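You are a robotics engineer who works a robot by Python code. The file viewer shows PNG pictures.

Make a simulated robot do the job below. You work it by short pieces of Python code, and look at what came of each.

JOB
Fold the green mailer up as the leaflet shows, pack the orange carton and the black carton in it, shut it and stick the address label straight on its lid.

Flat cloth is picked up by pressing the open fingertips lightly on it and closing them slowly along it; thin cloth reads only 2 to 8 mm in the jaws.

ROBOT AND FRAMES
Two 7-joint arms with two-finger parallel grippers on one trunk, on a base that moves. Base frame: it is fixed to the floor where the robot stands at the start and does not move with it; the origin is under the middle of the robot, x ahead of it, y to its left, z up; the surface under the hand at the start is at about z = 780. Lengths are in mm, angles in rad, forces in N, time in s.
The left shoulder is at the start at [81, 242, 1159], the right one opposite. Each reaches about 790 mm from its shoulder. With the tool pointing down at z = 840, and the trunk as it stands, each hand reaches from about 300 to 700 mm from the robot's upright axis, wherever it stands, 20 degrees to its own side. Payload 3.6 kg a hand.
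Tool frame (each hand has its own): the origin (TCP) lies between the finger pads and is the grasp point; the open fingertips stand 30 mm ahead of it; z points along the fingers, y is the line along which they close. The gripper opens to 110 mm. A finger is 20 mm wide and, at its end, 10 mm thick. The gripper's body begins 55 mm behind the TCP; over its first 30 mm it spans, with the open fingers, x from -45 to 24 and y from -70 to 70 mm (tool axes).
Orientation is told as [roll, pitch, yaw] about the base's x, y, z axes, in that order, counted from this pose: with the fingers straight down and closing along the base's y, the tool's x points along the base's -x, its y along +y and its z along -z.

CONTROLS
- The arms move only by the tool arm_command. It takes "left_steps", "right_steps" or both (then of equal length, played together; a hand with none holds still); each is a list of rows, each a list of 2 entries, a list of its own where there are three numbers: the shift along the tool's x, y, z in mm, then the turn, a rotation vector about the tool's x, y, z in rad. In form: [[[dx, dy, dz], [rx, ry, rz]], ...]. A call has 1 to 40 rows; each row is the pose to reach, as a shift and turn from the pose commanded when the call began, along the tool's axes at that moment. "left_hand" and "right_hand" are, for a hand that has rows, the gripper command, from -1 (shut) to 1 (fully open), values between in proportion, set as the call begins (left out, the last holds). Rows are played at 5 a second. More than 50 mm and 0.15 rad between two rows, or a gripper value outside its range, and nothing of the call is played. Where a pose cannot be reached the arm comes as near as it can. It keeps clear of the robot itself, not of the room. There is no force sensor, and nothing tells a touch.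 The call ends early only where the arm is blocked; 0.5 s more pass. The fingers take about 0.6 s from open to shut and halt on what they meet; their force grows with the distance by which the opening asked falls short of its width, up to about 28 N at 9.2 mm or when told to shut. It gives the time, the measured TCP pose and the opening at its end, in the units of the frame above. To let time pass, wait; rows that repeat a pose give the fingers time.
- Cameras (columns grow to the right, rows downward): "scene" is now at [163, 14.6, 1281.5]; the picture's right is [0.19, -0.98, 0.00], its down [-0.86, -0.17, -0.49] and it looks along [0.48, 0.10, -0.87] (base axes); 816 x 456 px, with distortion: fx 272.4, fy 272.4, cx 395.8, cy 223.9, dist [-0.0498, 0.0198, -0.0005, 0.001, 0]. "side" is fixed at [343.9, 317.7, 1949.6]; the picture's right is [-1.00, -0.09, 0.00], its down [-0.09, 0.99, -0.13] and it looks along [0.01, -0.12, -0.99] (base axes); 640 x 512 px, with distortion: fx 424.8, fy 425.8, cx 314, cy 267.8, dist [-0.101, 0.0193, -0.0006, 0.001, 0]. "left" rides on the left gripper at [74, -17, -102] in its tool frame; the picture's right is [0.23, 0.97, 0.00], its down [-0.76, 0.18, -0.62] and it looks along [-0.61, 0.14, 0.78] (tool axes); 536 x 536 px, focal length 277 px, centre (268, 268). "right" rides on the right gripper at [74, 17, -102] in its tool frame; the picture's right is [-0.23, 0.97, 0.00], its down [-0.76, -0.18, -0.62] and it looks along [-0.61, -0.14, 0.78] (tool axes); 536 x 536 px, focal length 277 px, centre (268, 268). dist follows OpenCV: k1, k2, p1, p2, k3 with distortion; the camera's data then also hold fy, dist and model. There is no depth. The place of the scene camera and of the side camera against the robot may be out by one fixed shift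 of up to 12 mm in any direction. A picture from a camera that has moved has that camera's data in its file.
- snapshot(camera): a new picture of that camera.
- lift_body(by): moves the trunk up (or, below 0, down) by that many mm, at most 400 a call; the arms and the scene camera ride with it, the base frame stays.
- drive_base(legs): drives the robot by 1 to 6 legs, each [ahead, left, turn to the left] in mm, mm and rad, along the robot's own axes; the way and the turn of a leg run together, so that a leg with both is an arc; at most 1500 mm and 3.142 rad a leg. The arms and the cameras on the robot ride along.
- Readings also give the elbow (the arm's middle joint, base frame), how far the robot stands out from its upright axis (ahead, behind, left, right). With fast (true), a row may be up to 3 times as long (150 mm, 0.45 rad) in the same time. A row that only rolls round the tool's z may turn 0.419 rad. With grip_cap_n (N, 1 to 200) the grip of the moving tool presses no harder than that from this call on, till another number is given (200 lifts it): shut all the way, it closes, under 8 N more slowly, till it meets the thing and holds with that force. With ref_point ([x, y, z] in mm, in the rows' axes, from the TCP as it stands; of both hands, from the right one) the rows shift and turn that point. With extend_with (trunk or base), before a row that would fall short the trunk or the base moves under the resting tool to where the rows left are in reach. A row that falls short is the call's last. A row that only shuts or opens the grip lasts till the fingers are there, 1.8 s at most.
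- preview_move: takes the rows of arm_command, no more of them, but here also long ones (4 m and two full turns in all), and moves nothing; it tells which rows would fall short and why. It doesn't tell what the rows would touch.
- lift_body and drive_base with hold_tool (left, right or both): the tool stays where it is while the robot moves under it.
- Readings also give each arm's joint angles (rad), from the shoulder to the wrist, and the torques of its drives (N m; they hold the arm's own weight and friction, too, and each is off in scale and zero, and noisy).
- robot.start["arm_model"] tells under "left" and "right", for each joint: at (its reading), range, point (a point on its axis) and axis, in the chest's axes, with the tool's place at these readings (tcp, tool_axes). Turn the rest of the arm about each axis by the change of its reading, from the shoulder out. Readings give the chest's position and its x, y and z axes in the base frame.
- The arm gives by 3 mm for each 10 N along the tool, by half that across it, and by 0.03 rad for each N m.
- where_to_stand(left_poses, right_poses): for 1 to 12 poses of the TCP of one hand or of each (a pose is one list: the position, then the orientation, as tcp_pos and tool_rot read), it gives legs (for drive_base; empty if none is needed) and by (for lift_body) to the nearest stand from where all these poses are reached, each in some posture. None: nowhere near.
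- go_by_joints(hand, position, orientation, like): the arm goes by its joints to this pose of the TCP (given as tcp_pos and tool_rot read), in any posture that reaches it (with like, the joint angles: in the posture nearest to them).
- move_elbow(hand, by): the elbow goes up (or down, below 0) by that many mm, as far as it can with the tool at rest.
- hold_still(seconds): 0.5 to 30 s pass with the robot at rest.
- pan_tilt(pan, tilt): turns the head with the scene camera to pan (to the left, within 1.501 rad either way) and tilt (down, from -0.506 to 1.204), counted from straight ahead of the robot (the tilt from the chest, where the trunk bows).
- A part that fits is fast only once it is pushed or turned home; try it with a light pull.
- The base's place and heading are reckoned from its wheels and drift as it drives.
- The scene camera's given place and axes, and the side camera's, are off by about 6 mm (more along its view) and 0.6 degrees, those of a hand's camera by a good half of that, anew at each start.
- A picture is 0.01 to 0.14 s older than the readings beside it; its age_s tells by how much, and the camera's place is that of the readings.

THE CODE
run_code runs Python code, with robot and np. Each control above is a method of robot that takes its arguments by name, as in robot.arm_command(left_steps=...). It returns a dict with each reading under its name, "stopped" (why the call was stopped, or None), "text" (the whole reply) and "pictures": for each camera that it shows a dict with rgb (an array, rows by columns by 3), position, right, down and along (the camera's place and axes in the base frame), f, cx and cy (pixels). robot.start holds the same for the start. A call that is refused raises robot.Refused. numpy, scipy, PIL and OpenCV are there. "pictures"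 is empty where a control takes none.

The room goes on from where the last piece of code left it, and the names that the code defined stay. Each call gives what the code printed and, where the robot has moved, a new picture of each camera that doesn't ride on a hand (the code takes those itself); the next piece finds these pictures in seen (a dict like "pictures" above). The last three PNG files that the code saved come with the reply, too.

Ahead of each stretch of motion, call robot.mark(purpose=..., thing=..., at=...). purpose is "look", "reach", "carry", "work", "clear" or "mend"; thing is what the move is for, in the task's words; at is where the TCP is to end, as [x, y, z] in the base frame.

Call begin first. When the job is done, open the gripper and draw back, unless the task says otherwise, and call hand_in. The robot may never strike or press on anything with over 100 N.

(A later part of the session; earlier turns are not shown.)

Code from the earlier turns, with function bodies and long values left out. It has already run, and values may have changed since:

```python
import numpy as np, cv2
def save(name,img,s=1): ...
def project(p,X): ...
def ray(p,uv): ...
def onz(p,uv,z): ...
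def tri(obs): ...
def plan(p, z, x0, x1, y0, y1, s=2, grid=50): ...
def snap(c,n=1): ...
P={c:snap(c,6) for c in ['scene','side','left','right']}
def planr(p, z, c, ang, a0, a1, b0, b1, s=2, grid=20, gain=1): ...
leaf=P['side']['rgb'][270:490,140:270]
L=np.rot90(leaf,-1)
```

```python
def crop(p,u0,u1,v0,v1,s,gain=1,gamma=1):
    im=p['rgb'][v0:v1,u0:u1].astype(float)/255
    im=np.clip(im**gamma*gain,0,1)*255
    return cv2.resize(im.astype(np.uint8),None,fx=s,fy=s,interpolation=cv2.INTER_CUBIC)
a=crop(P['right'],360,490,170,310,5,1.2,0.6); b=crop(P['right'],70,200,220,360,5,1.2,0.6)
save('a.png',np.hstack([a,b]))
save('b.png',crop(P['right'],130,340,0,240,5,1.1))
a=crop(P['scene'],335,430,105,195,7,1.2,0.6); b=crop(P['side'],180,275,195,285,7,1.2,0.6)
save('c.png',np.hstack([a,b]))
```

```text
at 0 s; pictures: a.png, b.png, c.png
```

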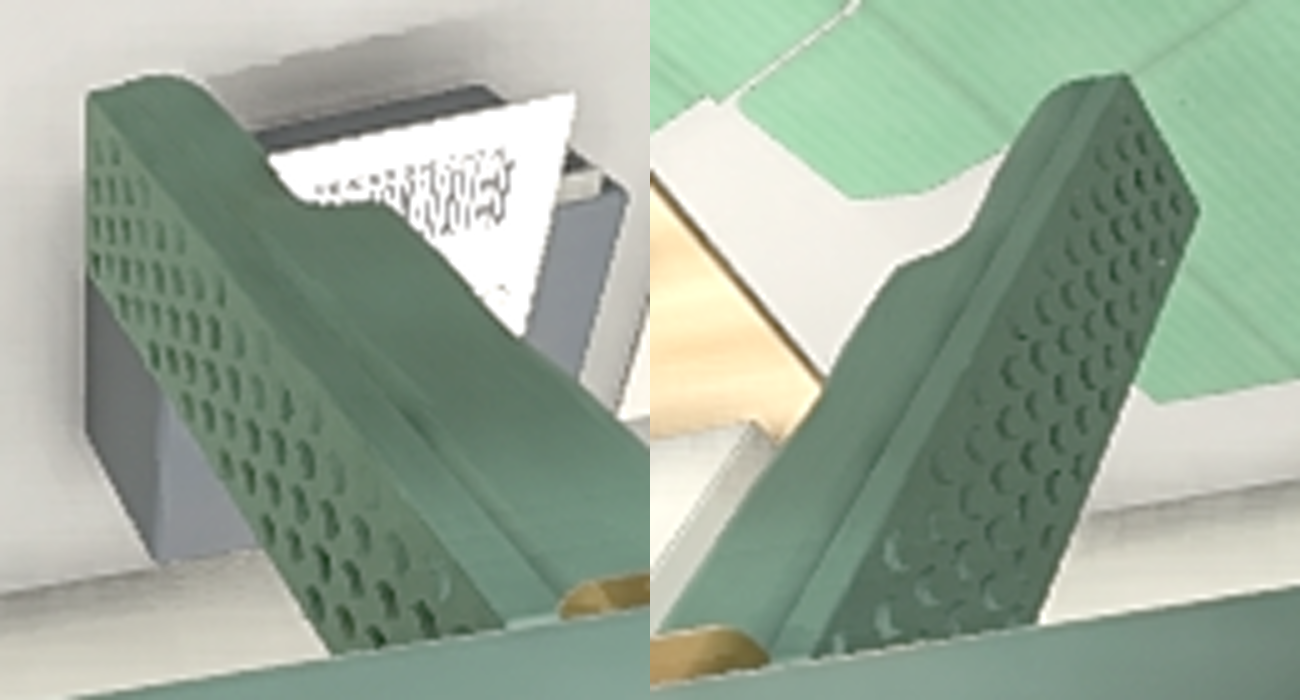

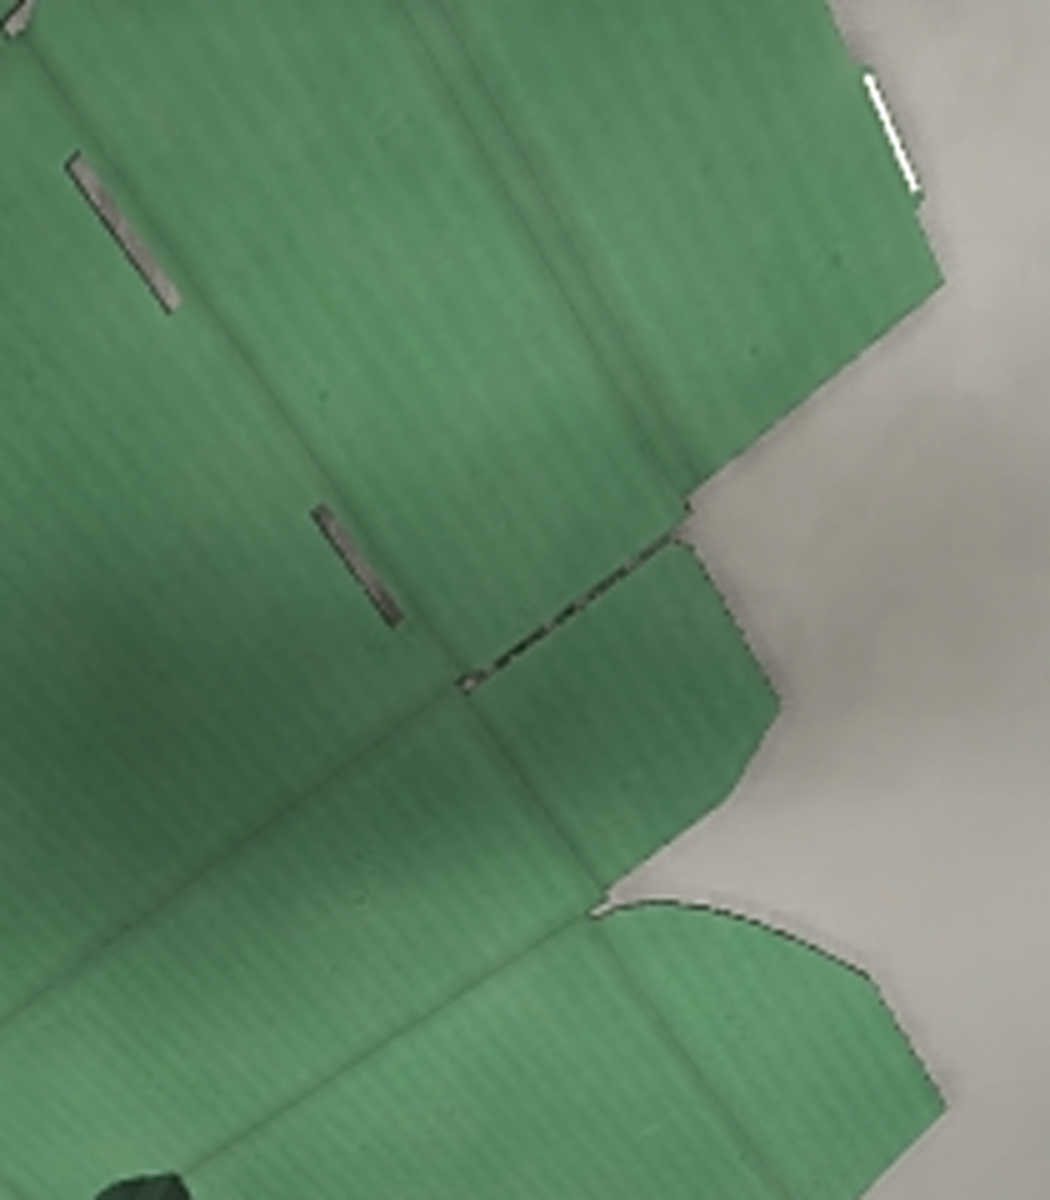

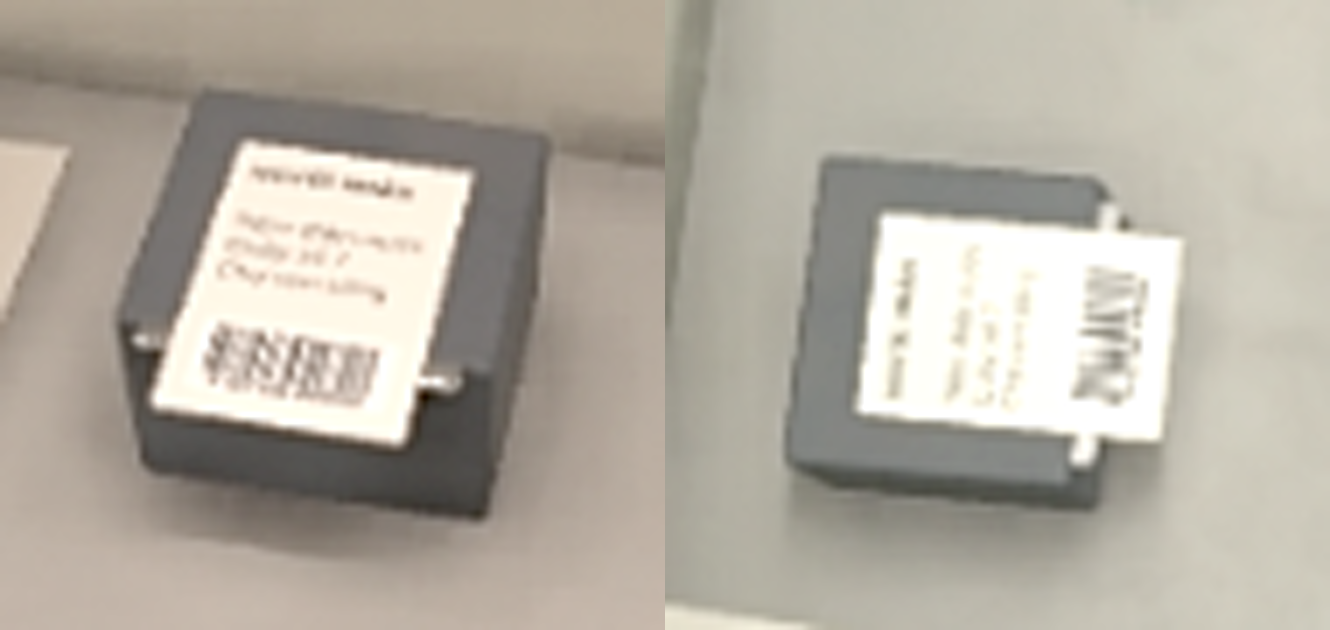

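```python
from scipy.spatial.transform import Rotation as Rot, Slerp
R0=np.diag([-1.,1,-1])
def rpy2R(r): return Rot.from_euler('xyz',r).as_matrix()@R0
def R2rpy(R): return Rot.from_matrix(R@R0.T).as_euler('xyz')
def Rx(a): return Rot.from_euler('x',a,degrees=True).as_matrix()
def Ry(a): return Rot.from_euler('y',a,degrees=True).as_matrix()
def Rz(a): return Rot.from_euler('z',a,degrees=True).as_matrix()
def V(*a): return np.array(a,float)
def unit(v): v=np.asarray(v,float); return v/np.linalg.norm(v)
def state():
    return robot.snapshot(camera='side')
S=state()
print(S.keys())
def meas(h,S): return np.array(S[h+'_tcp_pos'],float), rpy2R(S[h+'_tool_rot'])
p,R=meas('right',robot.start)
pr=P['right']
def tool_on_x(uv,x):
    c=R.T@(pr['position']-p); d=R.T@ray(pr,uv); return (c+d*(x-c[0])/d[0]).round(1)
for u,v in [(88,95),(150,75),(190,90),(300,205),(390,207),(520,335),(650,430),(505,625)]:
    print('f1',tool_on_x((360+u/5-0.4,170+v/5-0.4),10))
for u,v in [(1128,73),(1060,85),(1035,110),(965,235),(897,268),(825,385),(720,540),(810,655)]:
    print('f2',tool_on_x((70+(u-650)/5-0.4,220+v/5-0.4),10))
print(tool_on_x((360+88/5-0.4,170+272/5-0.4),-10),tool_on_x((70+(1200-650)/5-0.4,220+210/5-0.4),-10))
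save('a.png',crop(P['scene'],440,680,0,180,5,1.1,0.7))
save('b.png',crop(P['scene'],130,350,0,230,5,1.1,0.7))
save('c.png',crop(P['side'],250,400,40,310,4,1.1,0.8))
```

```text
dict_keys(['stopped', 'text', 'taken', 'pictures'])
f1 [10.  56.9 28.3]
f1 [10.  63.2 29.8]
f1 [10.  65.2 25. ]
f1 [10.  65.5  1.3]
f1 [10.  71.1 -1.5]
f1 [ 10.   70.9 -20.3]
f1 [ 10.   72.5 -31.8]
f1 [ 10.   57.3 -45.4]
f2 [ 10.  -54.3  27.1]
f2 [ 10.  -62.5  27.7]
f2 [ 10.  -63.8  23.1]
f2 [ 10.  -62.8   1.4]
f2 [ 10.  -68.3  -2. ]
f2 [ 10.  -67.7 -17.5]
f2 [ 10.  -68.  -33.9]
f2 [ 10.  -54.  -46.1]
[-10.   57.1  28.2] [-10.  -55.4  28.7]
at 0 s; pictures: a.png, b.png, c.png
```

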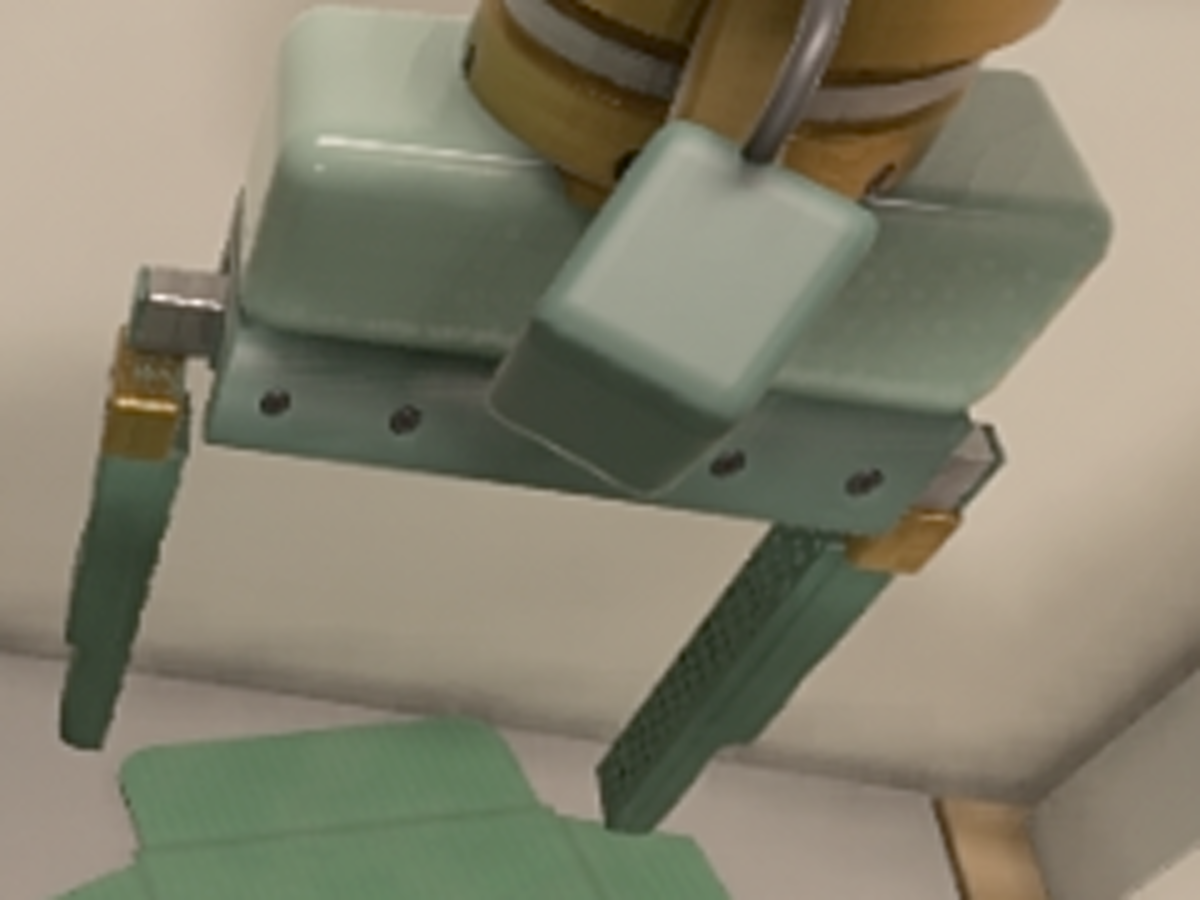

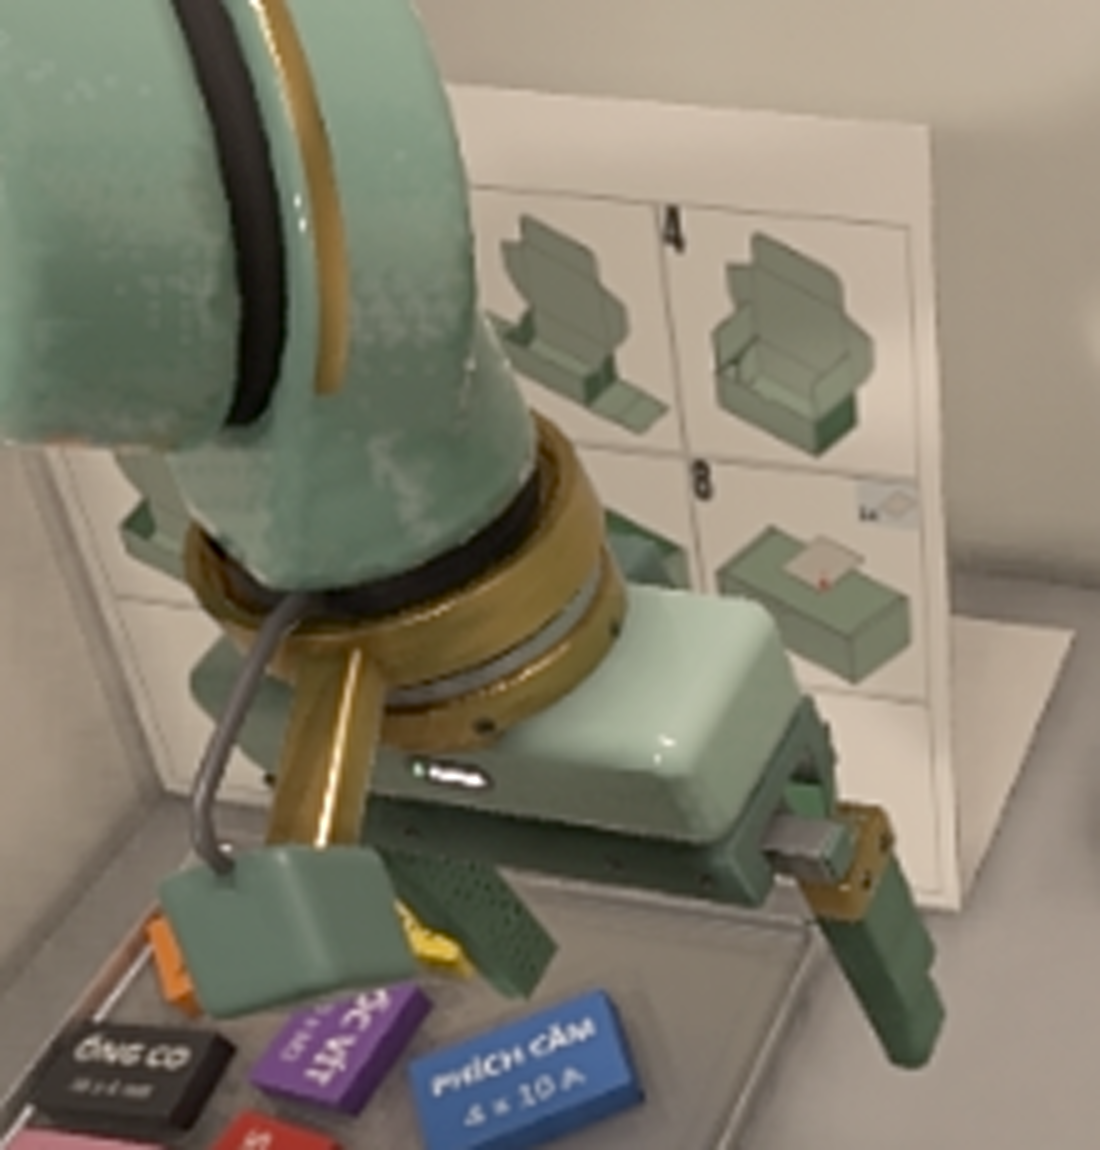

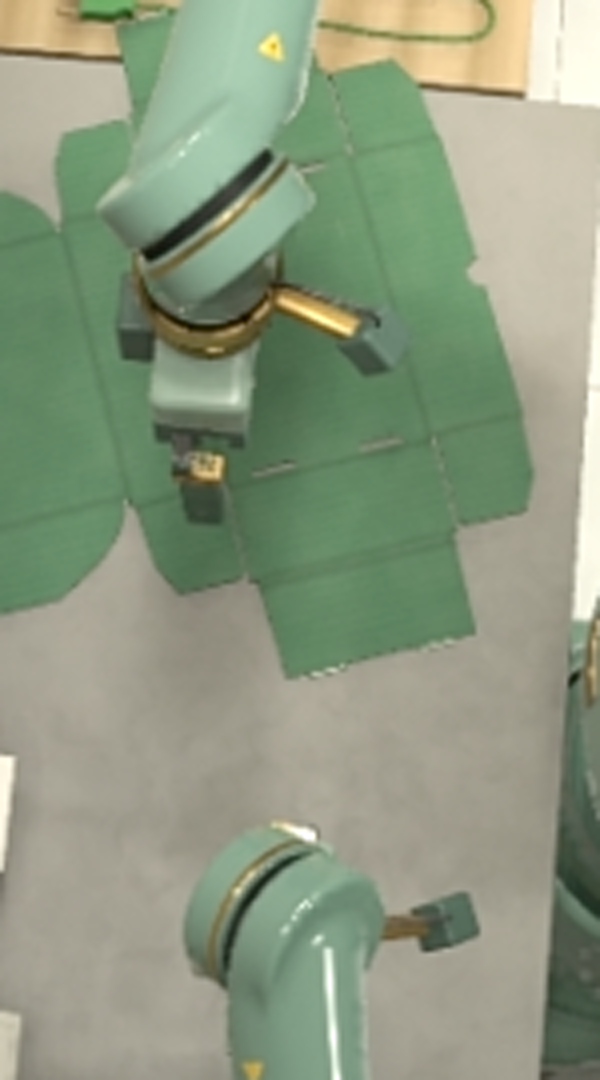

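```python
from scipy.optimize import least_squares
AM=robot.start['arm_model']
def chest(S):
    return np.array(S['chest position'],float), np.array(S['chest axes'],float).T
def rotm(ax,a):
    K=np.array([[0,-ax[2],ax[1]],[ax[2],0,-ax[0]],[-ax[1],ax[0],0]])
    return np.eye(3)+np.sin(a)*K+(1-np.cos(a))*K@K
AMn={h:dict(at=np.array(AM[h]['at']),rng=np.array(AM[h]['range']),pt=np.array(AM[h]['point']),ax=np.array([unit(a) for a in AM[h]['axis']]),tcp=np.array(AM[h]['tcp']),TA=np.array(AM[h]['tool_axes']).T) for h in ['left','right']}
def fk(h,q,ch):
    m=AMn[h]; R=ch[1].copy(); t=ch[0].copy(); pts=[];axs=[]
    for i in range(7):
        pts.append(R@m['pt'][i]+t); axs.append(R@m['ax'][i])
        Ri=rotm(m['ax'][i],q[i]-m['at'][i])
        t=t+R@(m['pt'][i]-Ri@m['pt'][i]); R=R@Ri
    return R@m['tcp']+t, R@m['TA'], np.array(pts), np.array(axs)
def ik(h,p,R,q0,ch,elbow=None,we=0.02):
    m=AMn[h]
    def f(q):
        pp,RR,pts,_=fk(h,q,ch)
        r=[pp-p,200*Rot.from_matrix(R.T@RR).as_rotvec(),0.5*(q-q0)]
        if elbow is not None: r.append([we*(pts[3][2]-elbow)])
        return np.concatenate(r)
    lo=m['rng'][:,0]+0.03;hi=m['rng'][:,1]-0.03
    s=least_squares(f,np.clip(q0,lo+1e-3,hi-1e-3),bounds=(lo,hi))
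    return s.x,np.linalg.norm(s.fun[:6])
S=robot.start
ch=chest(S)
for h in ['left','right']:
    print(fk(h,np.array(S[h+'_joint angles']),ch)[0],fk(h,np.array(S[h+'_joint angles']),ch)[2][3])
np.set_printoptions(precision=2,suppress=True,linewidth=160)
ch2=(ch[0]+V(-170,-110,0),ch[1])
rng=np.random.default_rng(0)
for h,pp in [('right',V(243,-200,840)),('left',V(243,-20,840))]:
  for yaw in [-90,-45,0,45,90,135,180]:
    sols={}
    for k in range(10):
        q0=np.array([1.2,0.6,-1.0,1.7,rng.uniform(-2.8,2.8),rng.choice([-1.7,1.7]),rng.uniform(-3,3)])
        q,e=ik(h,pp,Rz(yaw)@R0,q0,ch2,elbow=1100,we=0.05)
        if e<1: sols[(q[5]>0)]=q
    print(h,yaw,{k:v for k,v in sols.items()})
```

```text
[342.16375494 228.53152082 996.38405586] [ 255.54693545  500.77190201 1138.17626406]
[ 405.940198    -67.64045668 1089.31523592] [ 346.08278927 -350.79403979 1286.313822  ]
right -90 {np.True_: array([ 1.56,  0.5 , -1.79,  1.94, -2.31,  1.61, -0.56])}
right -45 {np.False_: array([ 1.55,  0.5 , -1.78,  1.94,  1.78, -1.62,  2.76]), np.True_: array([ 0.83,  0.35, -0.93,  1.94,  2.83,  2.65, -2.33])}
right 0 {np.False_: array([ 1.55,  0.5 , -1.78,  1.94,  1.78, -1.62,  1.97]), np.True_: array([ 1.56,  0.5 , -1.79,  1.94, -2.31,  1.61, -2.13])}
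right 45 {np.True_: array([ 0.83,  0.35, -0.93,  1.94,  2.83,  2.65,  2.38]), np.False_: array([ 1.55,  0.5 , -1.78,  1.94,  1.78, -1.62,  1.19])}
right 90 {np.False_: array([ 1.55,  0.5 , -1.78,  1.94,  1.78, -1.62,  0.4 ]), np.True_: array([ 1.56,  0.5 , -1.79,  1.94, -2.32,  1.61,  2.58])}
right 135 {np.True_: array([ 0.83,  0.35, -0.93,  1.94,  2.83,  2.65,  0.81]), np.False_: array([ 1.55,  0.5 , -1.78,  1.94,  1.78, -1.62, -0.38])}
right 180 {np.False_: array([ 1.55,  0.5 , -1.78,  1.94,  1.78, -1.62, -1.17]), np.True_: array([ 1.56,  0.5 , -1.79,  1.94, -2.32,  1.62,  1.01])}
left -90 {np.False_: array([ 1.55,  0.5 , -1.78,  1.94,  1.78, -1.62,  0.4 ]), np.True_: array([ 1.55,  0.5 , -1.78,  1.94, -2.32,  1.62,  2.58])}
left -45 {np.True_: array([ 0.83,  0.35, -0.93,  1.94,  2.83,  2.65,  2.38]), np.False_: array([ 1.56,  0.5 , -1.79,  1.94,  1.78, -1.61,  1.18])}
left 0 {np.False_: array([ 1.55,  0.5 , -1.78,  1.94,  1.78, -1.62,  1.97])}
left 45 {np.False_: array([ 1.56,  0.5 , -1.78,  1.94,  1.78, -1.62,  2.76]), np.True_: array([ 1.55,  0.5 , -1.78,  1.94, -2.32,  1.62, -1.35])}
left 90 {np.False_: array([ 1.55,  0.5 , -1.78,  1.94,  1.78, -1.62, -2.74]), np.True_: array([ 1.56,  0.5 , -1.79,  1.94, -2.32,  1.61, -0.56])}
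left 135 {np.True_: array([ 1.56,  0.5 , -1.79,  1.94, -2.32,  1.61,  0.23])}
left 180 {np.True_: array([ 1.55,  0.5 , -1.78,  1.94, -2.32,  1.62,  1.01]), np.False_: array([ 1.55,  0.5 , -1.78,  1.94,  1.78, -1.62, -1.17])}
at 0 s; pictures: none, as the robot has not moved
```

```python
LOG=[]
def show(S):
    for h in ['left','right']:
        print(h,np.array(S[h+'_tcp_pos']),np.degrees(S[h+'_tool_rot']).round(1),'w',S[h+'_width'],'q',np.array(S[h+'_joint angles']),'tq',np.array(S[h+'_joint torques']),'elb',S[h+'_elbow'])
    print('t',S['time_s'],'stopped',S['stopped'],'base',S['robot x, y, heading'],'chest',S['chest position'])
robot.mark(purpose='reach',thing='green mailer',at=[240,-180,1088])
S=robot.drive_base(legs=[[-165,-113,0]])
show(S); print(S['text'][-300:]); print(S['pictures'].keys())
```

```text
left [175.8 115.3 993.5] [-0.1  0.1  0.1] w 109.5 q [ 1.57  1.07 -1.27  2.44  2.38 -2.15  2.11] tq [10.41  1.37  4.14  0.09  0.08  0.03 -0.04] elb [88.2, 385.2, 1135.3]
right [ 239.6 -181.6 1088. ] [ 0.1  0.1 -0.1] w 109.9 q [ 2.2   0.45 -1.69  1.94 -1.73  1.82 -2.26] tq [13.06 -0.88  6.82 -3.1   0.06  0.01  0.02] elb [179.7, -467.4, 1284.6]
t 2.3 stopped None base [-168.1, -112.5, -0.006] chest [-105.7, -113.6, 1161.5]
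1284.6]
trunk travel left (down, up): [-275.0, 488.0]
robot x, y, heading: [-168.1, -112.5, -0.006]
stands out: [466.0, 323.0, 568.0, 410.0]
chest position: [-105.7, -113.6, 1161.5]
chest axes: [[0.9852, -0.0019, -0.1716], [0.0019, 1.0, -0.0003], [0.1716, 0.0, 0.9852]]
head pan, tilt: [0.195, 1.061]
dict_keys([])
at 2 s; pictures: scene, side
```

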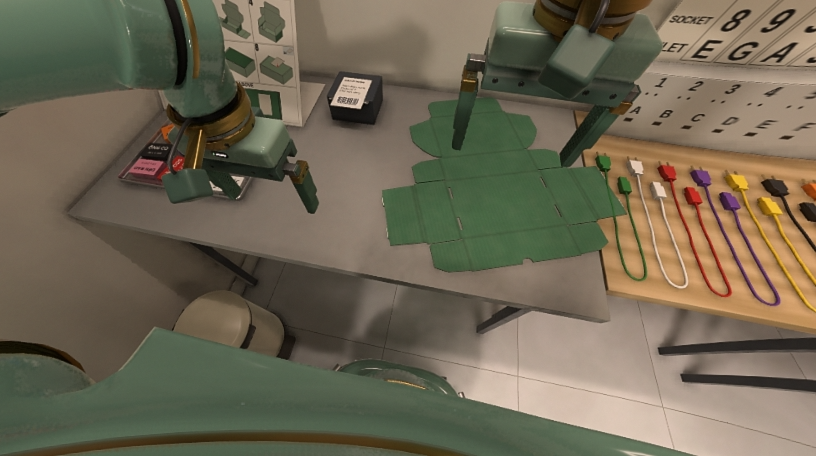

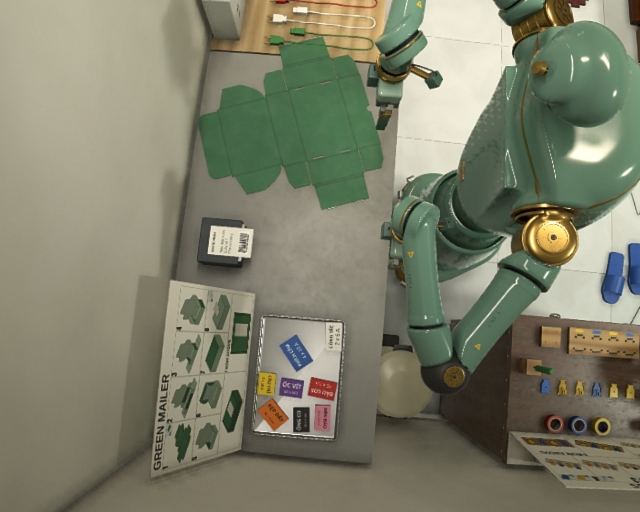

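```python
P0=P
P={c:snap(c,5) for c in ['scene','side','left','right']}
P1=P
def match_plan(pa,pb,z,pts,half=22,s=2):
    out=[]
    for c in pts:
        A=planr(pa,z,c,0,-half,half,-half,half,s,grid=0); B=planr(pb,z,c,0,-half-14,half+14,-half-14,half+14,s,grid=0)
        f=lambda im:(lambda g:cv2.GaussianBlur(g,(0,0),2)-cv2.GaussianBlur(g,(0,0),12))((im[...,1].astype(np.float32)-im[...,0])/(im.astype(np.float32).sum(-1)+1))
        r=cv2.matchTemplate(f(B),f(A),cv2.TM_CCOEFF_NORMED); _,m,_,l=cv2.minMaxLoc(r)
        i,j=l[1],l[0]
        if 0<i<r.shape[0]-1 and 0<j<r.shape[1]-1:
            i+= (r[i-1,l[0]]-r[i+1,l[0]])/(2*(r[i-1,l[0]]-2*r[i,l[0]]+r[i+1,l[0]])); j+=(r[l[1],j-1]-r[l[1],j+1])/(2*(r[l[1],j-1]-2*r[l[1],j]+r[l[1],j+1]))
        out.append(V(c[0]-(i/s-14),c[1]-(j/s-14),m))
    return np.array(out)
ang=np.radians(19.6); c0=V(376,-268)
def bw(a,b): return c0+a*V(np.cos(ang),np.sin(ang))+b*V(-np.sin(ang),np.cos(ang))
feat=[(70,265),(-69,265),(-135,178),(135,180),(266,169),(148,112),(350,95),(-140,0),(-40,112),(40,112),(-40,-112),(40,-112),(135,-180),(78,190),(-76,190)]
pts=[bw(*f) for f in feat]
M={n:match_plan(P1['side'],p,782,pts) for n,p in [('s0',P0['scene']),('s1',P1['scene']),('r0',P0['right']),('r1',P1['right'])]}
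for i,f in enumerate(feat):
    o=[(p,project(p,V(M[n][i][0],M[n][i][1],782))) for n,p in [('s0',P0['scene']),('s1',P1['scene']),('r0',P0['right']),('r1',P1['right'])]]
    print(f,pts[i],[ (M[n][i]-V(*pts[i],0)) for n in M],tri(o[:2])[0][2].round(1),tri(o[2:])[0][2].round(1))
save('a.png',P['right']['rgb'],2)
save('b.png',planr(P['side'],782,(378,-270),np.radians(19.6),-170,390,-290,290,2.2,gain=1.3))
```

```text
(70, 265) [353.05   5.13] [array([-2.17,  3.33,  0.95]), array([-3.22,  0.64,  0.96]), array([-1.17,  4.09,  0.91]), array([-2.71,  1.86,  0.87])] 775.7 776.8
(-69, 265) [222.1 -41.5] [array([-2.2 ,  3.22,  0.96]), array([-3.35,  0.68,  0.96]), array([14., 14.,  0.]), array([-3.82,  0.96,  0.93])] 776.0 732.2
(-135, 178) [ 189.11 -145.6 ] [array([-2.26,  2.87,  0.95]), array([-3.66,  0.5 ,  0.97]), array([14., 14.,  0.]), array([-3.64, -0.27,  0.92])] 775.8 730.8
(135, 180) [442.8  -53.14] [array([-2.96,  3.38,  0.97]), array([-3.93,  0.1 ,  0.97]), array([-0.58,  3.46,  0.94]), array([-1.92,  1.08,  0.86])] 774.3 776.7
(266, 169) [569.9  -19.56] [array([-4.06,  3.25,  0.96]), array([-5.08, -0.45,  0.94]), array([-0.91,  4.08,  0.93]), array([-2.74,  1.14,  0.94])] 772.6 774.9
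(148, 112) [ 477.85 -112.84] [array([-3.57,  4.43,  0.96]), array([-5.32,  2.64,  0.92]), array([-1.11,  4.57,  0.92]), array([-3.05,  2.77,  0.92])] 775.6 776.5
(350, 95) [673.85 -61.1 ] [array([-4.84,  3.37,  0.82]), array([-6.16, -0.59,  0.94]), array([-0.45,  4.38,  0.96]), array([14.  , -9.5 ,  0.27])] 770.8 780.2
(-140, 0) [ 244.11 -314.96] [array([-2.58,  4.46,  0.94]), array([-4.61,  1.98,  0.96]), array([-1.42, -0.21,  0.86]), array([-2.68, -1.2 ,  0.91])] 774.4 778.7
(-40, 112) [ 300.75 -175.91] [array([-2.23,  3.67,  0.94]), array([-3.62,  1.01,  0.96]), array([-0.82,  1.55,  0.86]), array([-2.52, -0.35,  0.9 ])] 775.2 776.8
(40, 112) [ 376.11 -149.07] [array([-2.55,  3.42,  0.96]), array([-4.24,  0.52,  0.97]), array([-0.55,  2.01,  0.91]), array([-1.99, -0.12,  0.93])] 774.0 776.9
(-40, -112) [ 375.89 -386.93] [array([-2.84,  5.54,  0.93]), array([-5.48,  2.89,  0.93]), array([0.01, 0.14, 0.89]), array([-1.64, -1.83,  0.85])] 772.8 776.9
(40, -112) [ 451.25 -360.09] [array([-3.31,  5.81,  0.95]), array([-6.3 ,  2.46,  0.93]), array([0.85, 1.44, 0.91]), array([-0.57, -0.61,  0.93])] 770.7 777.0
(135, -180) [ 563.56 -392.28] [array([-4.11,  6.4 ,  0.98]), array([-6.15,  5.38,  0.91]), array([1.75, 0.85, 0.91]), array([ 0.35, -0.79,  0.97])] 776.6 777.5
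(78, 190) [385.74 -62.84] [array([-2.14,  3.34,  0.96]), array([-3.2 ,  1.  ,  0.81]), array([-0.6 ,  3.27,  0.91]), array([-1.8 ,  0.74,  0.82])] 776.1 776.9
(-76, 190) [ 240.67 -114.5 ] [array([-2.39,  3.77,  0.94]), array([-3.65,  1.04,  0.96]), array([14.  ,  8.5 ,  0.01]), array([-3.34,  0.53,  0.91])] 775.5 740.4
at 2 s; pictures: a.png, b.png
```

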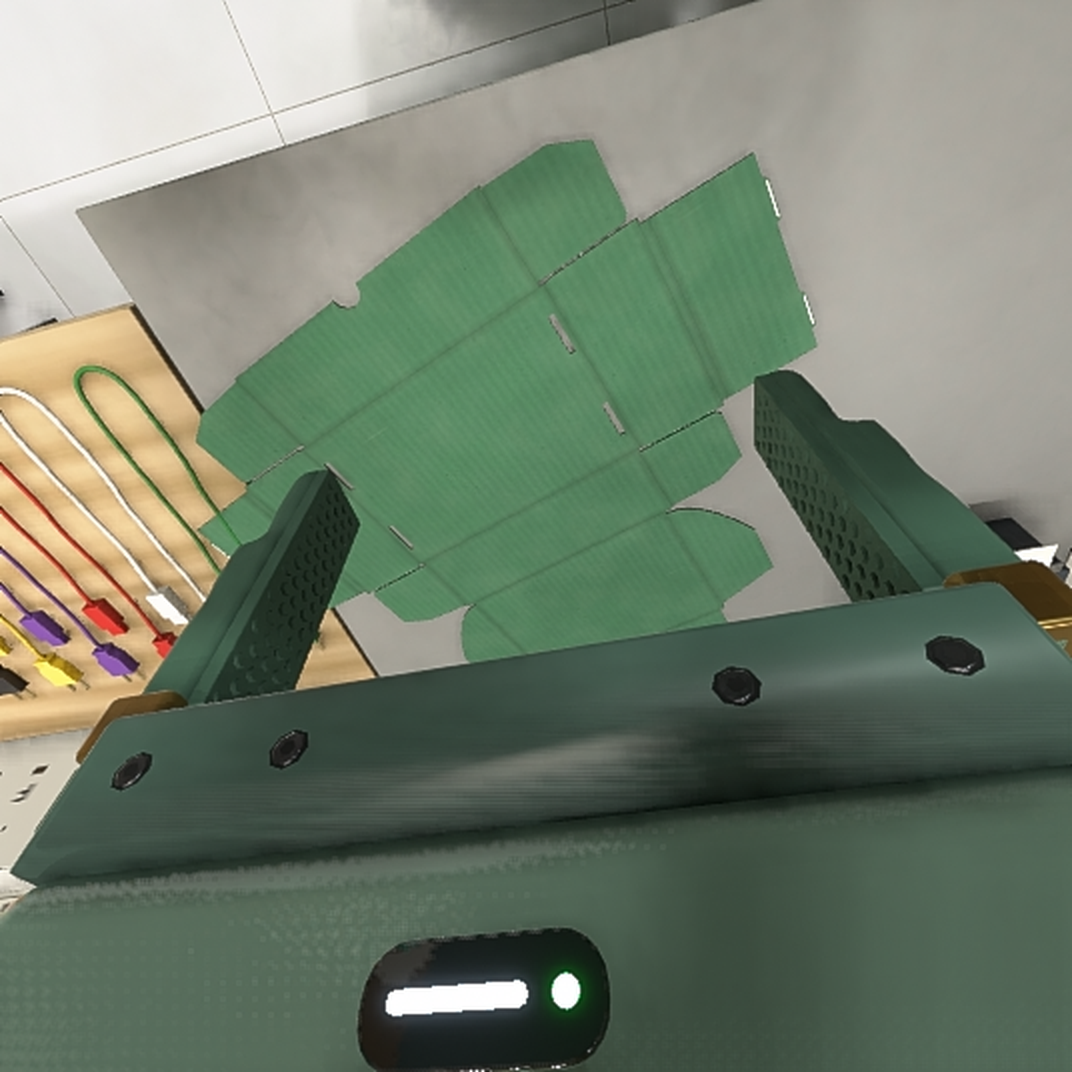

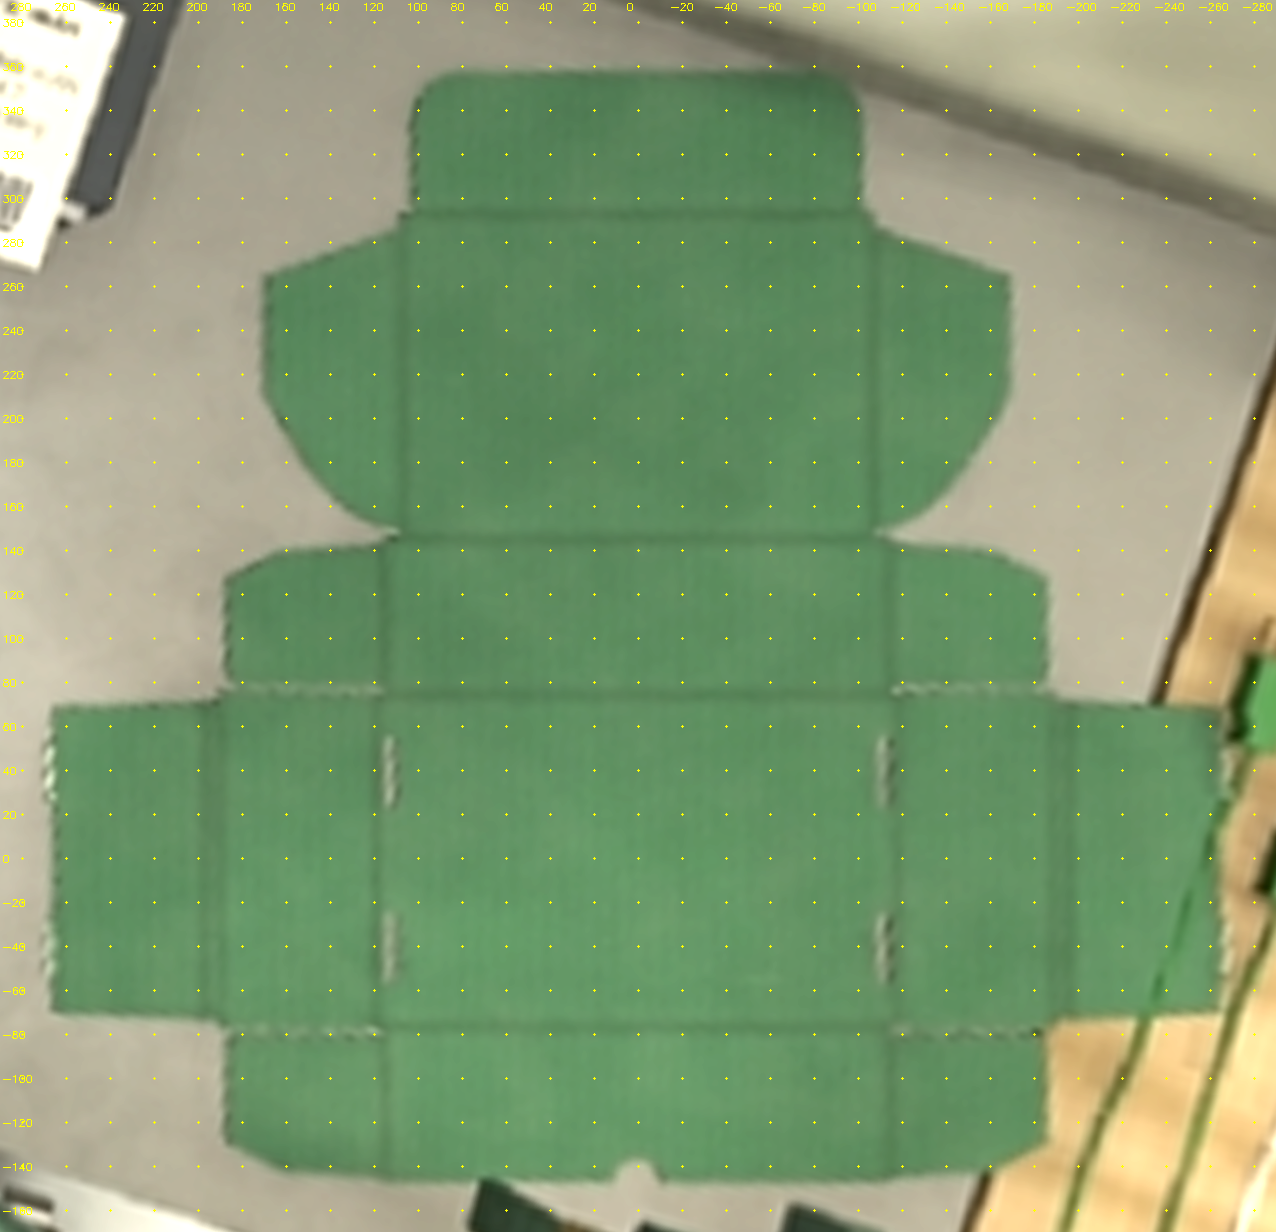

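```python
ch=chest(S)
tp=V(389,-307.5,900); tR=Rz(19.6)@R0
q,e=ik('right',tp,tR,np.array([1.55,0.5,-1.7,1.5,1.78,-1.62,1.5]),ch,elbow=1150,we=0.05); print(q,e)
robot.mark(purpose='reach',thing='green mailer',at=[389,-307.5,810])
S=robot.go_by_joints(hand='right',position=tp.tolist(),orientation=R2rpy(tR).tolist(),like=q.tolist())
show(S)
P2={c:snap(c,3) for c in ['right']}
save('a.png',P2['right']['rgb'],2)
```

```text
[ 1.73  0.59 -1.77  1.48  2.07 -1.63  1.03] 0.0012807543912160806
left [175.5 115.2 993.8] [-0.1  0.   0.1] w 109.5 q [ 1.58  1.07 -1.27  2.44  2.39 -2.15  2.11] tq [ 9.9   1.23  3.85 -0.17  0.01  0.05 -0.02] elb [90.9, 388.8, 1137.7]
right [ 389.1 -308.   900. ] [-0.1  0.  19.5] w 109.9 q [ 1.73  0.6  -1.77  1.48  2.07 -1.63  1.03] tq [16.93 -0.49  7.42 -0.98  0.11 -0.13  0.01] elb [188.2, -508.3, 1147.2]
t 7.3 stopped None base [-168.1, -112.4, -0.006] chest [-104.1, -113.9, 1161.2]
at 7 s; pictures: scene, side, a.png
```

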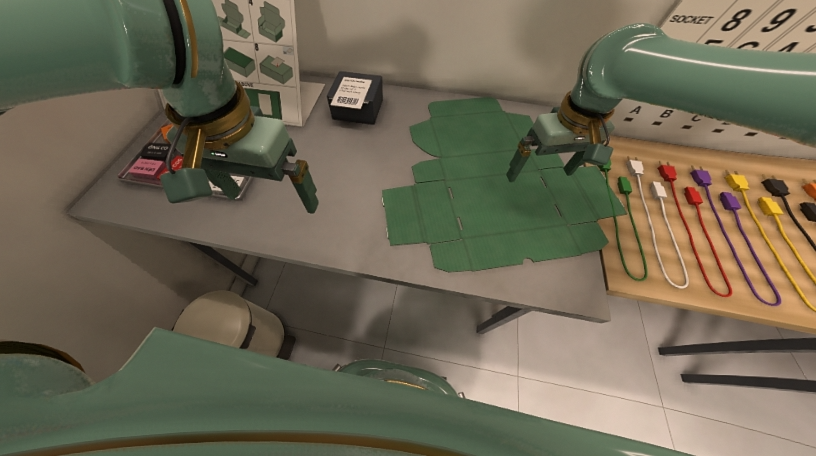

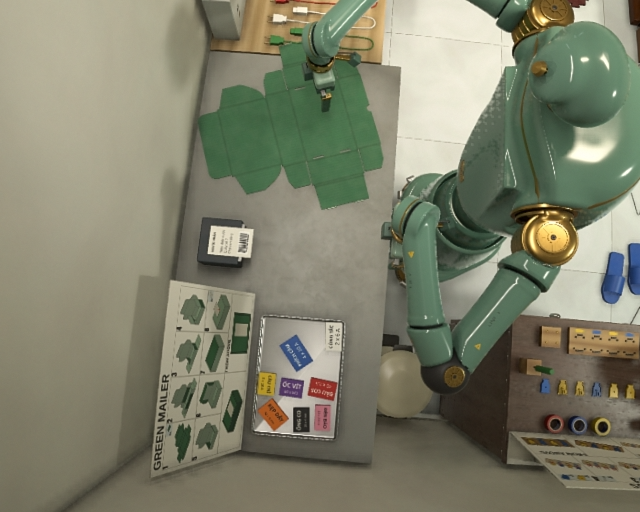

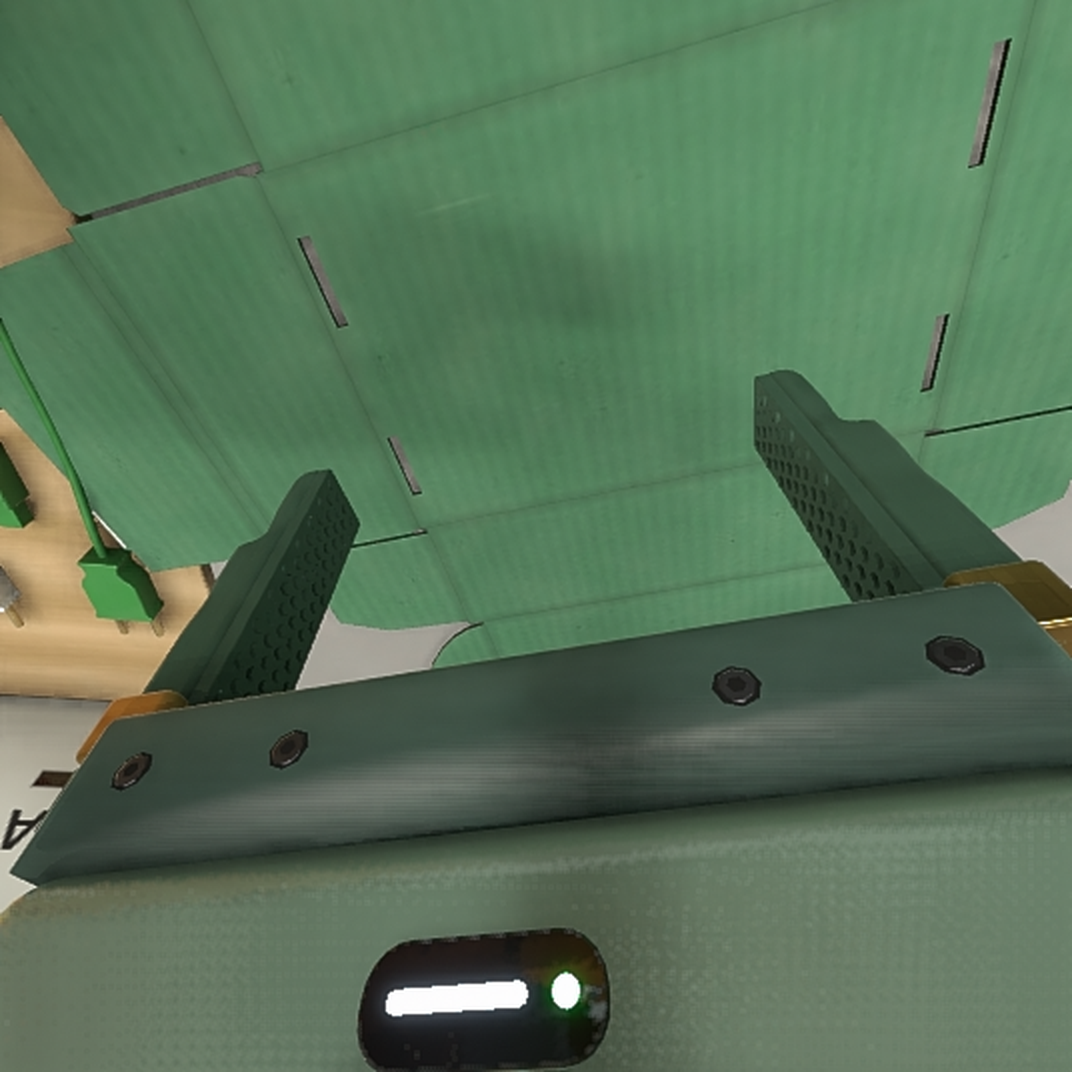

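```python
feat=[(-40,112),(40,112),(-40,-112),(40,-112),(-76,-120)]
pts=[bw(*f) for f in feat]
for nm,pa in [('r0',P0['right']),('r1',P1['right'])]:
    m=match_plan(pa,P2['right'],780,pts,half=24,s=3)
    for i in range(len(pts)):
        print(nm,feat[i],m[i]-V(*pts[i],0),tri([(pa,project(pa,V(*pts[i],780))),(P2['right'],project(P2['right'],V(m[i][0],m[i][1],780)))]))
    da=np.linalg.norm(pts[0]+pts[1]-pts[2]-pts[3]); db=np.linalg.norm((m[0]+m[1]-m[2]-m[3])[:2])
    ha=pa['position'][2]-780; hb=P2['right']['position'][2]-780
    dz=(da-db)/(da/ha-db/hb); print('z by scale',780+dz)
save('a.png',planr(P2['right'],780,(375.5,-268),np.radians(19.6),-120,150,-280,160,3,gain=1.2))

C={'left':meas('left',S),'right':(tp.copy(),tR.copy())}
def slerp(Ra,Rb,t): return Ra@Rot.from_rotvec(t*Rot.from_matrix(Ra.T@Rb).as_rotvec()).as_matrix()
def angle(Ra,Rb): return np.linalg.norm(Rot.from_matrix(Ra.T@Rb).as_rotvec())
def seg(A,B,v=40,w=0.13,n=None):
    if n is None: n=max(1,int(np.ceil(max(np.linalg.norm(B[0]-A[0])/v,angle(A[1],B[1])/w))))
    return [(A[0]+(B[0]-A[0])*k/n,slerp(A[1],B[1],k/n)) for k in range(1,n+1)]
def path(A,*wps,v=40,w=0.13):
    out=[]
    for W in wps:
        out+=seg(A,W[:2],W[2] if len(W)>2 else v,w); A=W[:2]
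    return out
def flow(A,*wps,v=40,w=0.13,r=30,ease=True):
    # way through the waypoints with rounded corners, even pace, slowing at the end
    W=[A]+list(wps); dense=[A]
    for a,b in zip(W[:-1],W[1:]): dense+=seg(a,b,2,0.006)
    ps=np.array([d[0] for d in dense]); qs=Rot.from_matrix([d[1] for d in dense]).as_quat()
    for i in range(1,len(qs)):
        if qs[i]@qs[i-1]<0: qs[i]*=-1
    X=np.hstack([ps,qs]); k=int(r/2); Y=X.copy()
    for i in range(len(X)):
        kk=min(k,i,len(X)-1-i); Y[i]=X[i-kk:i+kk+1].mean(0)
    dense=[(y[:3],Rot.from_quat(y[3:]).as_matrix()) for y in Y]
    ds=[max(np.linalg.norm(b[0]-a[0])/v,angle(a[1],b[1])/w) for a,b in zip(dense[:-1],dense[1:])]
    s=np.concatenate([[0],np.cumsum(ds)]); n=max(1,int(np.ceil(s[-1]+(0.6 if ease else 0))))
    st=np.ones(n)
    if ease and n>1: st[-1]=0.4
    u=np.cumsum(st)/st.sum()*s[-1]; out=[]
    for x in u:
        i=min(np.searchsorted(s,x-1e-9),len(s)-1); i=max(i,1); t=(x-s[i-1])/max(s[i]-s[i-1],1e-9)
        out.append((dense[i-1][0]+t*(dense[i][0]-dense[i-1][0]),slerp(dense[i-1][1],dense[i][1],t)))
    out[-1]=(W[-1][0],W[-1][1])
    return out
def rows(h,poses):
    p,R=C[h]
    return [[(R.T@(pp-p)).tolist(),Rot.from_matrix(R.T@RR).as_rotvec().tolist()] for pp,RR in poses]
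def gcmd(w): return float(np.clip(w/55-1,-1,1))
def pack(L,Rr):
    n=max(len(L or []),len(Rr or [])); kw={}; out={}
    for h,X in [('left',L),('right',Rr)]:
        if X:
            X=list(X)+[X[-1]]*(n-len(X)); kw[h+'_steps']=rows(h,X); out[h]=X
    return kw,out
def prev(L=None,R=None):
    kw,_=pack(L,R); r=robot.preview_move(**kw); print('PREVIEW',len(L or []),len(R or []),r['text'][:700]); return r
def go(L=None,R=None,lw=None,rw=None,quiet=False,**extra):
    global S
    kw,out=pack(L,R)
    if lw is not None: kw['left_hand']=gcmd(lw)
    if rw is not None: kw['right_hand']=gcmd(rw)
    S=robot.arm_command(**kw,**extra)
    for h,X in out.items():
        C[h]=(X[-1][0].copy(),X[-1][1].copy())
        p,Rm=meas(h,S)
        if not quiet: print(h,'cmd',C[h][0],'err',p-C[h][0],'rot err',np.degrees(Rot.from_matrix(Rm@C[h][1].T).as_rotvec()),'w',S[h+'_width'],'q',np.array(S[h+'_joint angles']),'tq',np.array(S[h+'_joint torques']))
    LOG.append((S['time_s'],{h:(C[h][0].copy(),C[h][1].copy()) for h in C},S))
    if S['stopped']:
        print('STOPPED',S['stopped'],S['text'][:600]); raise RuntimeError('stopped')
    return S
```

```text
r0 (-40, 112) [1.39 0.95 0.69] (array([ 301.53, -175.58,  781.08]), [0.6748249572195167, 0.6748249572195503])
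r0 (40, 112) [1.28 0.41 0.8 ] (array([ 376.65, -149.05,  780.59]), [0.5814703920008091, 0.5814703920007439])
r0 (-40, -112) [ 1.37 -0.75  0.94] (array([ 376.6 , -387.43,  779.88]), [0.715159735025825, 0.7151597350258261])
r0 (40, -112) [ 2.34 -1.08  0.93] (array([ 452.04, -360.46,  780.69]), [1.0791410604090892, 1.0791410604091392])
r0 (-76, -120) [ 0.7 -0.8  0.7] (array([ 345.13, -407.71,  778.84]), [0.40956349692260446, 0.4095634969225733])
z by scale 783.5790187304336
r1 (-40, 112) [2.21 2.36 0.64] (array([ 301.77, -175.15,  781.  ]), [1.5173877071482909, 1.5173877071483233])
r1 (40, 112) [2.57 2.08 0.74] (array([ 376.98, -148.71,  781.16]), [1.4038745806196047, 1.4038745806195423])
r1 (-40, -112) [1.76 0.71 0.72] (array([ 377.79, -387.68,  777.38]), [0.8838889187051258, 0.8838889187052362])
r1 (40, -112) [2.97 0.4  0.9 ] (array([ 452.21, -359.7 ,  780.8 ]), [1.3363458351035276, 1.3363458351035933])
r1 (-76, -120) [1.64 0.39 0.85] (array([ 346.6 , -408.32,  775.98]), [0.5835804057355336, 0.5835804057351787])
z by scale 783.3313024554409
at 7 s; pictures: a.png
```

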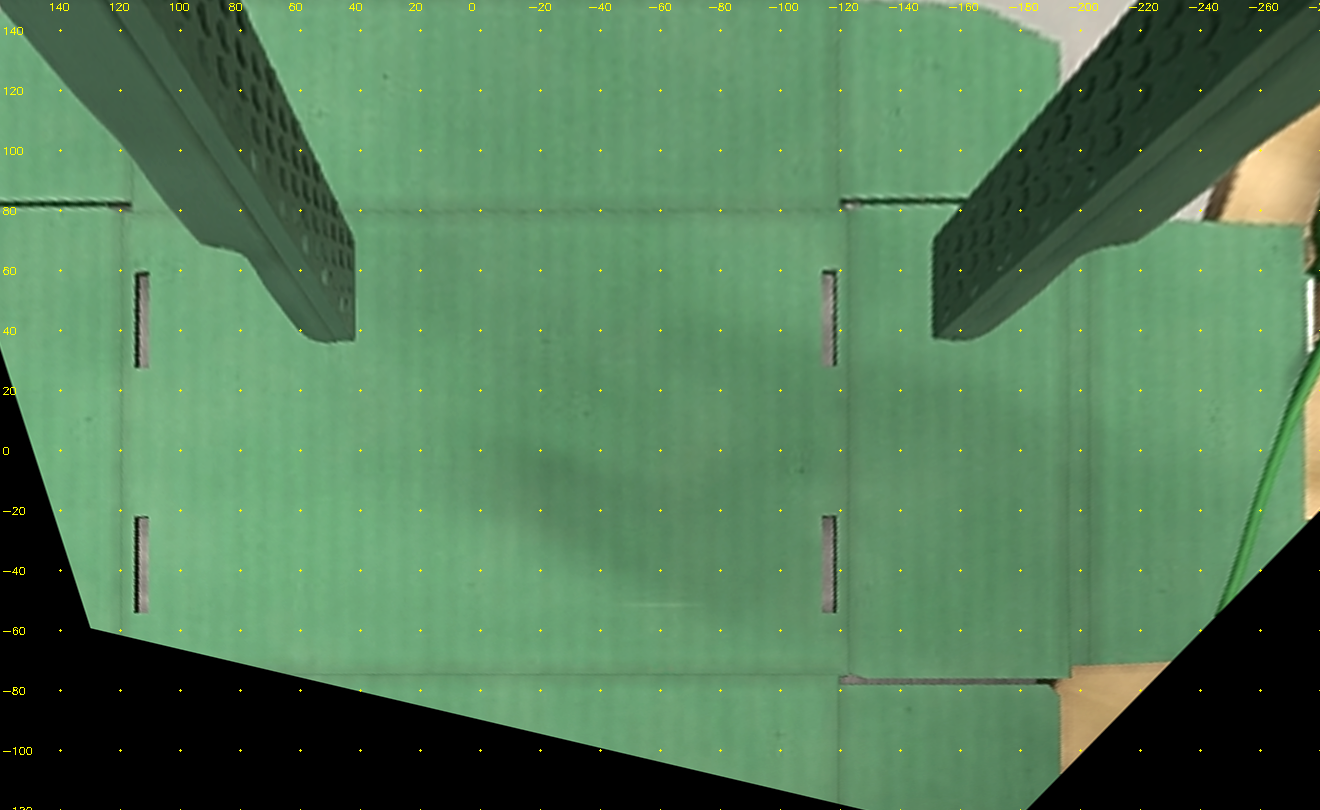

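```python
robot.mark(purpose='reach',thing='green mailer',at=[389,-307.5,809.5])
go(R=path(C['right'],(V(389,-307.5,825),tR,38),(V(389,-307.5,816),tR,10)))
pa=snap('right',2)
go(R=path(C['right'],(V(389,-307.5,809.5),tR,4)))
pb=snap('right',2)
print(pa['position'],pb['position'])
save('a.png',np.hstack([pa['rgb'],pb['rgb']]),1.4)
```

```text
right cmd [ 389.  -307.5  816. ] err [1.1 0.5 0.7] rot err [-0.11 -0.04 -0.06] w 109.9 q [ 1.56  0.55 -1.77  1.38  1.9  -1.48  0.95] tq [16.9   0.03  6.66 -0.07  0.   -0.08  0.06]
right cmd [ 389.  -307.5  809.5] err [-1.1  1.   3.8] rot err [ 0.02 -0.05 -0.  ] w 109.8 q [ 1.55  0.55 -1.77  1.37  1.89 -1.48  0.94] tq [13.69 -1.03  5.59 -0.84 -0.15  0.14 -0.01]
[ 312.6 -315.5  918.3] [ 313.1 -315.8  914.4]
at 10 s; pictures: scene, side, a.png
```

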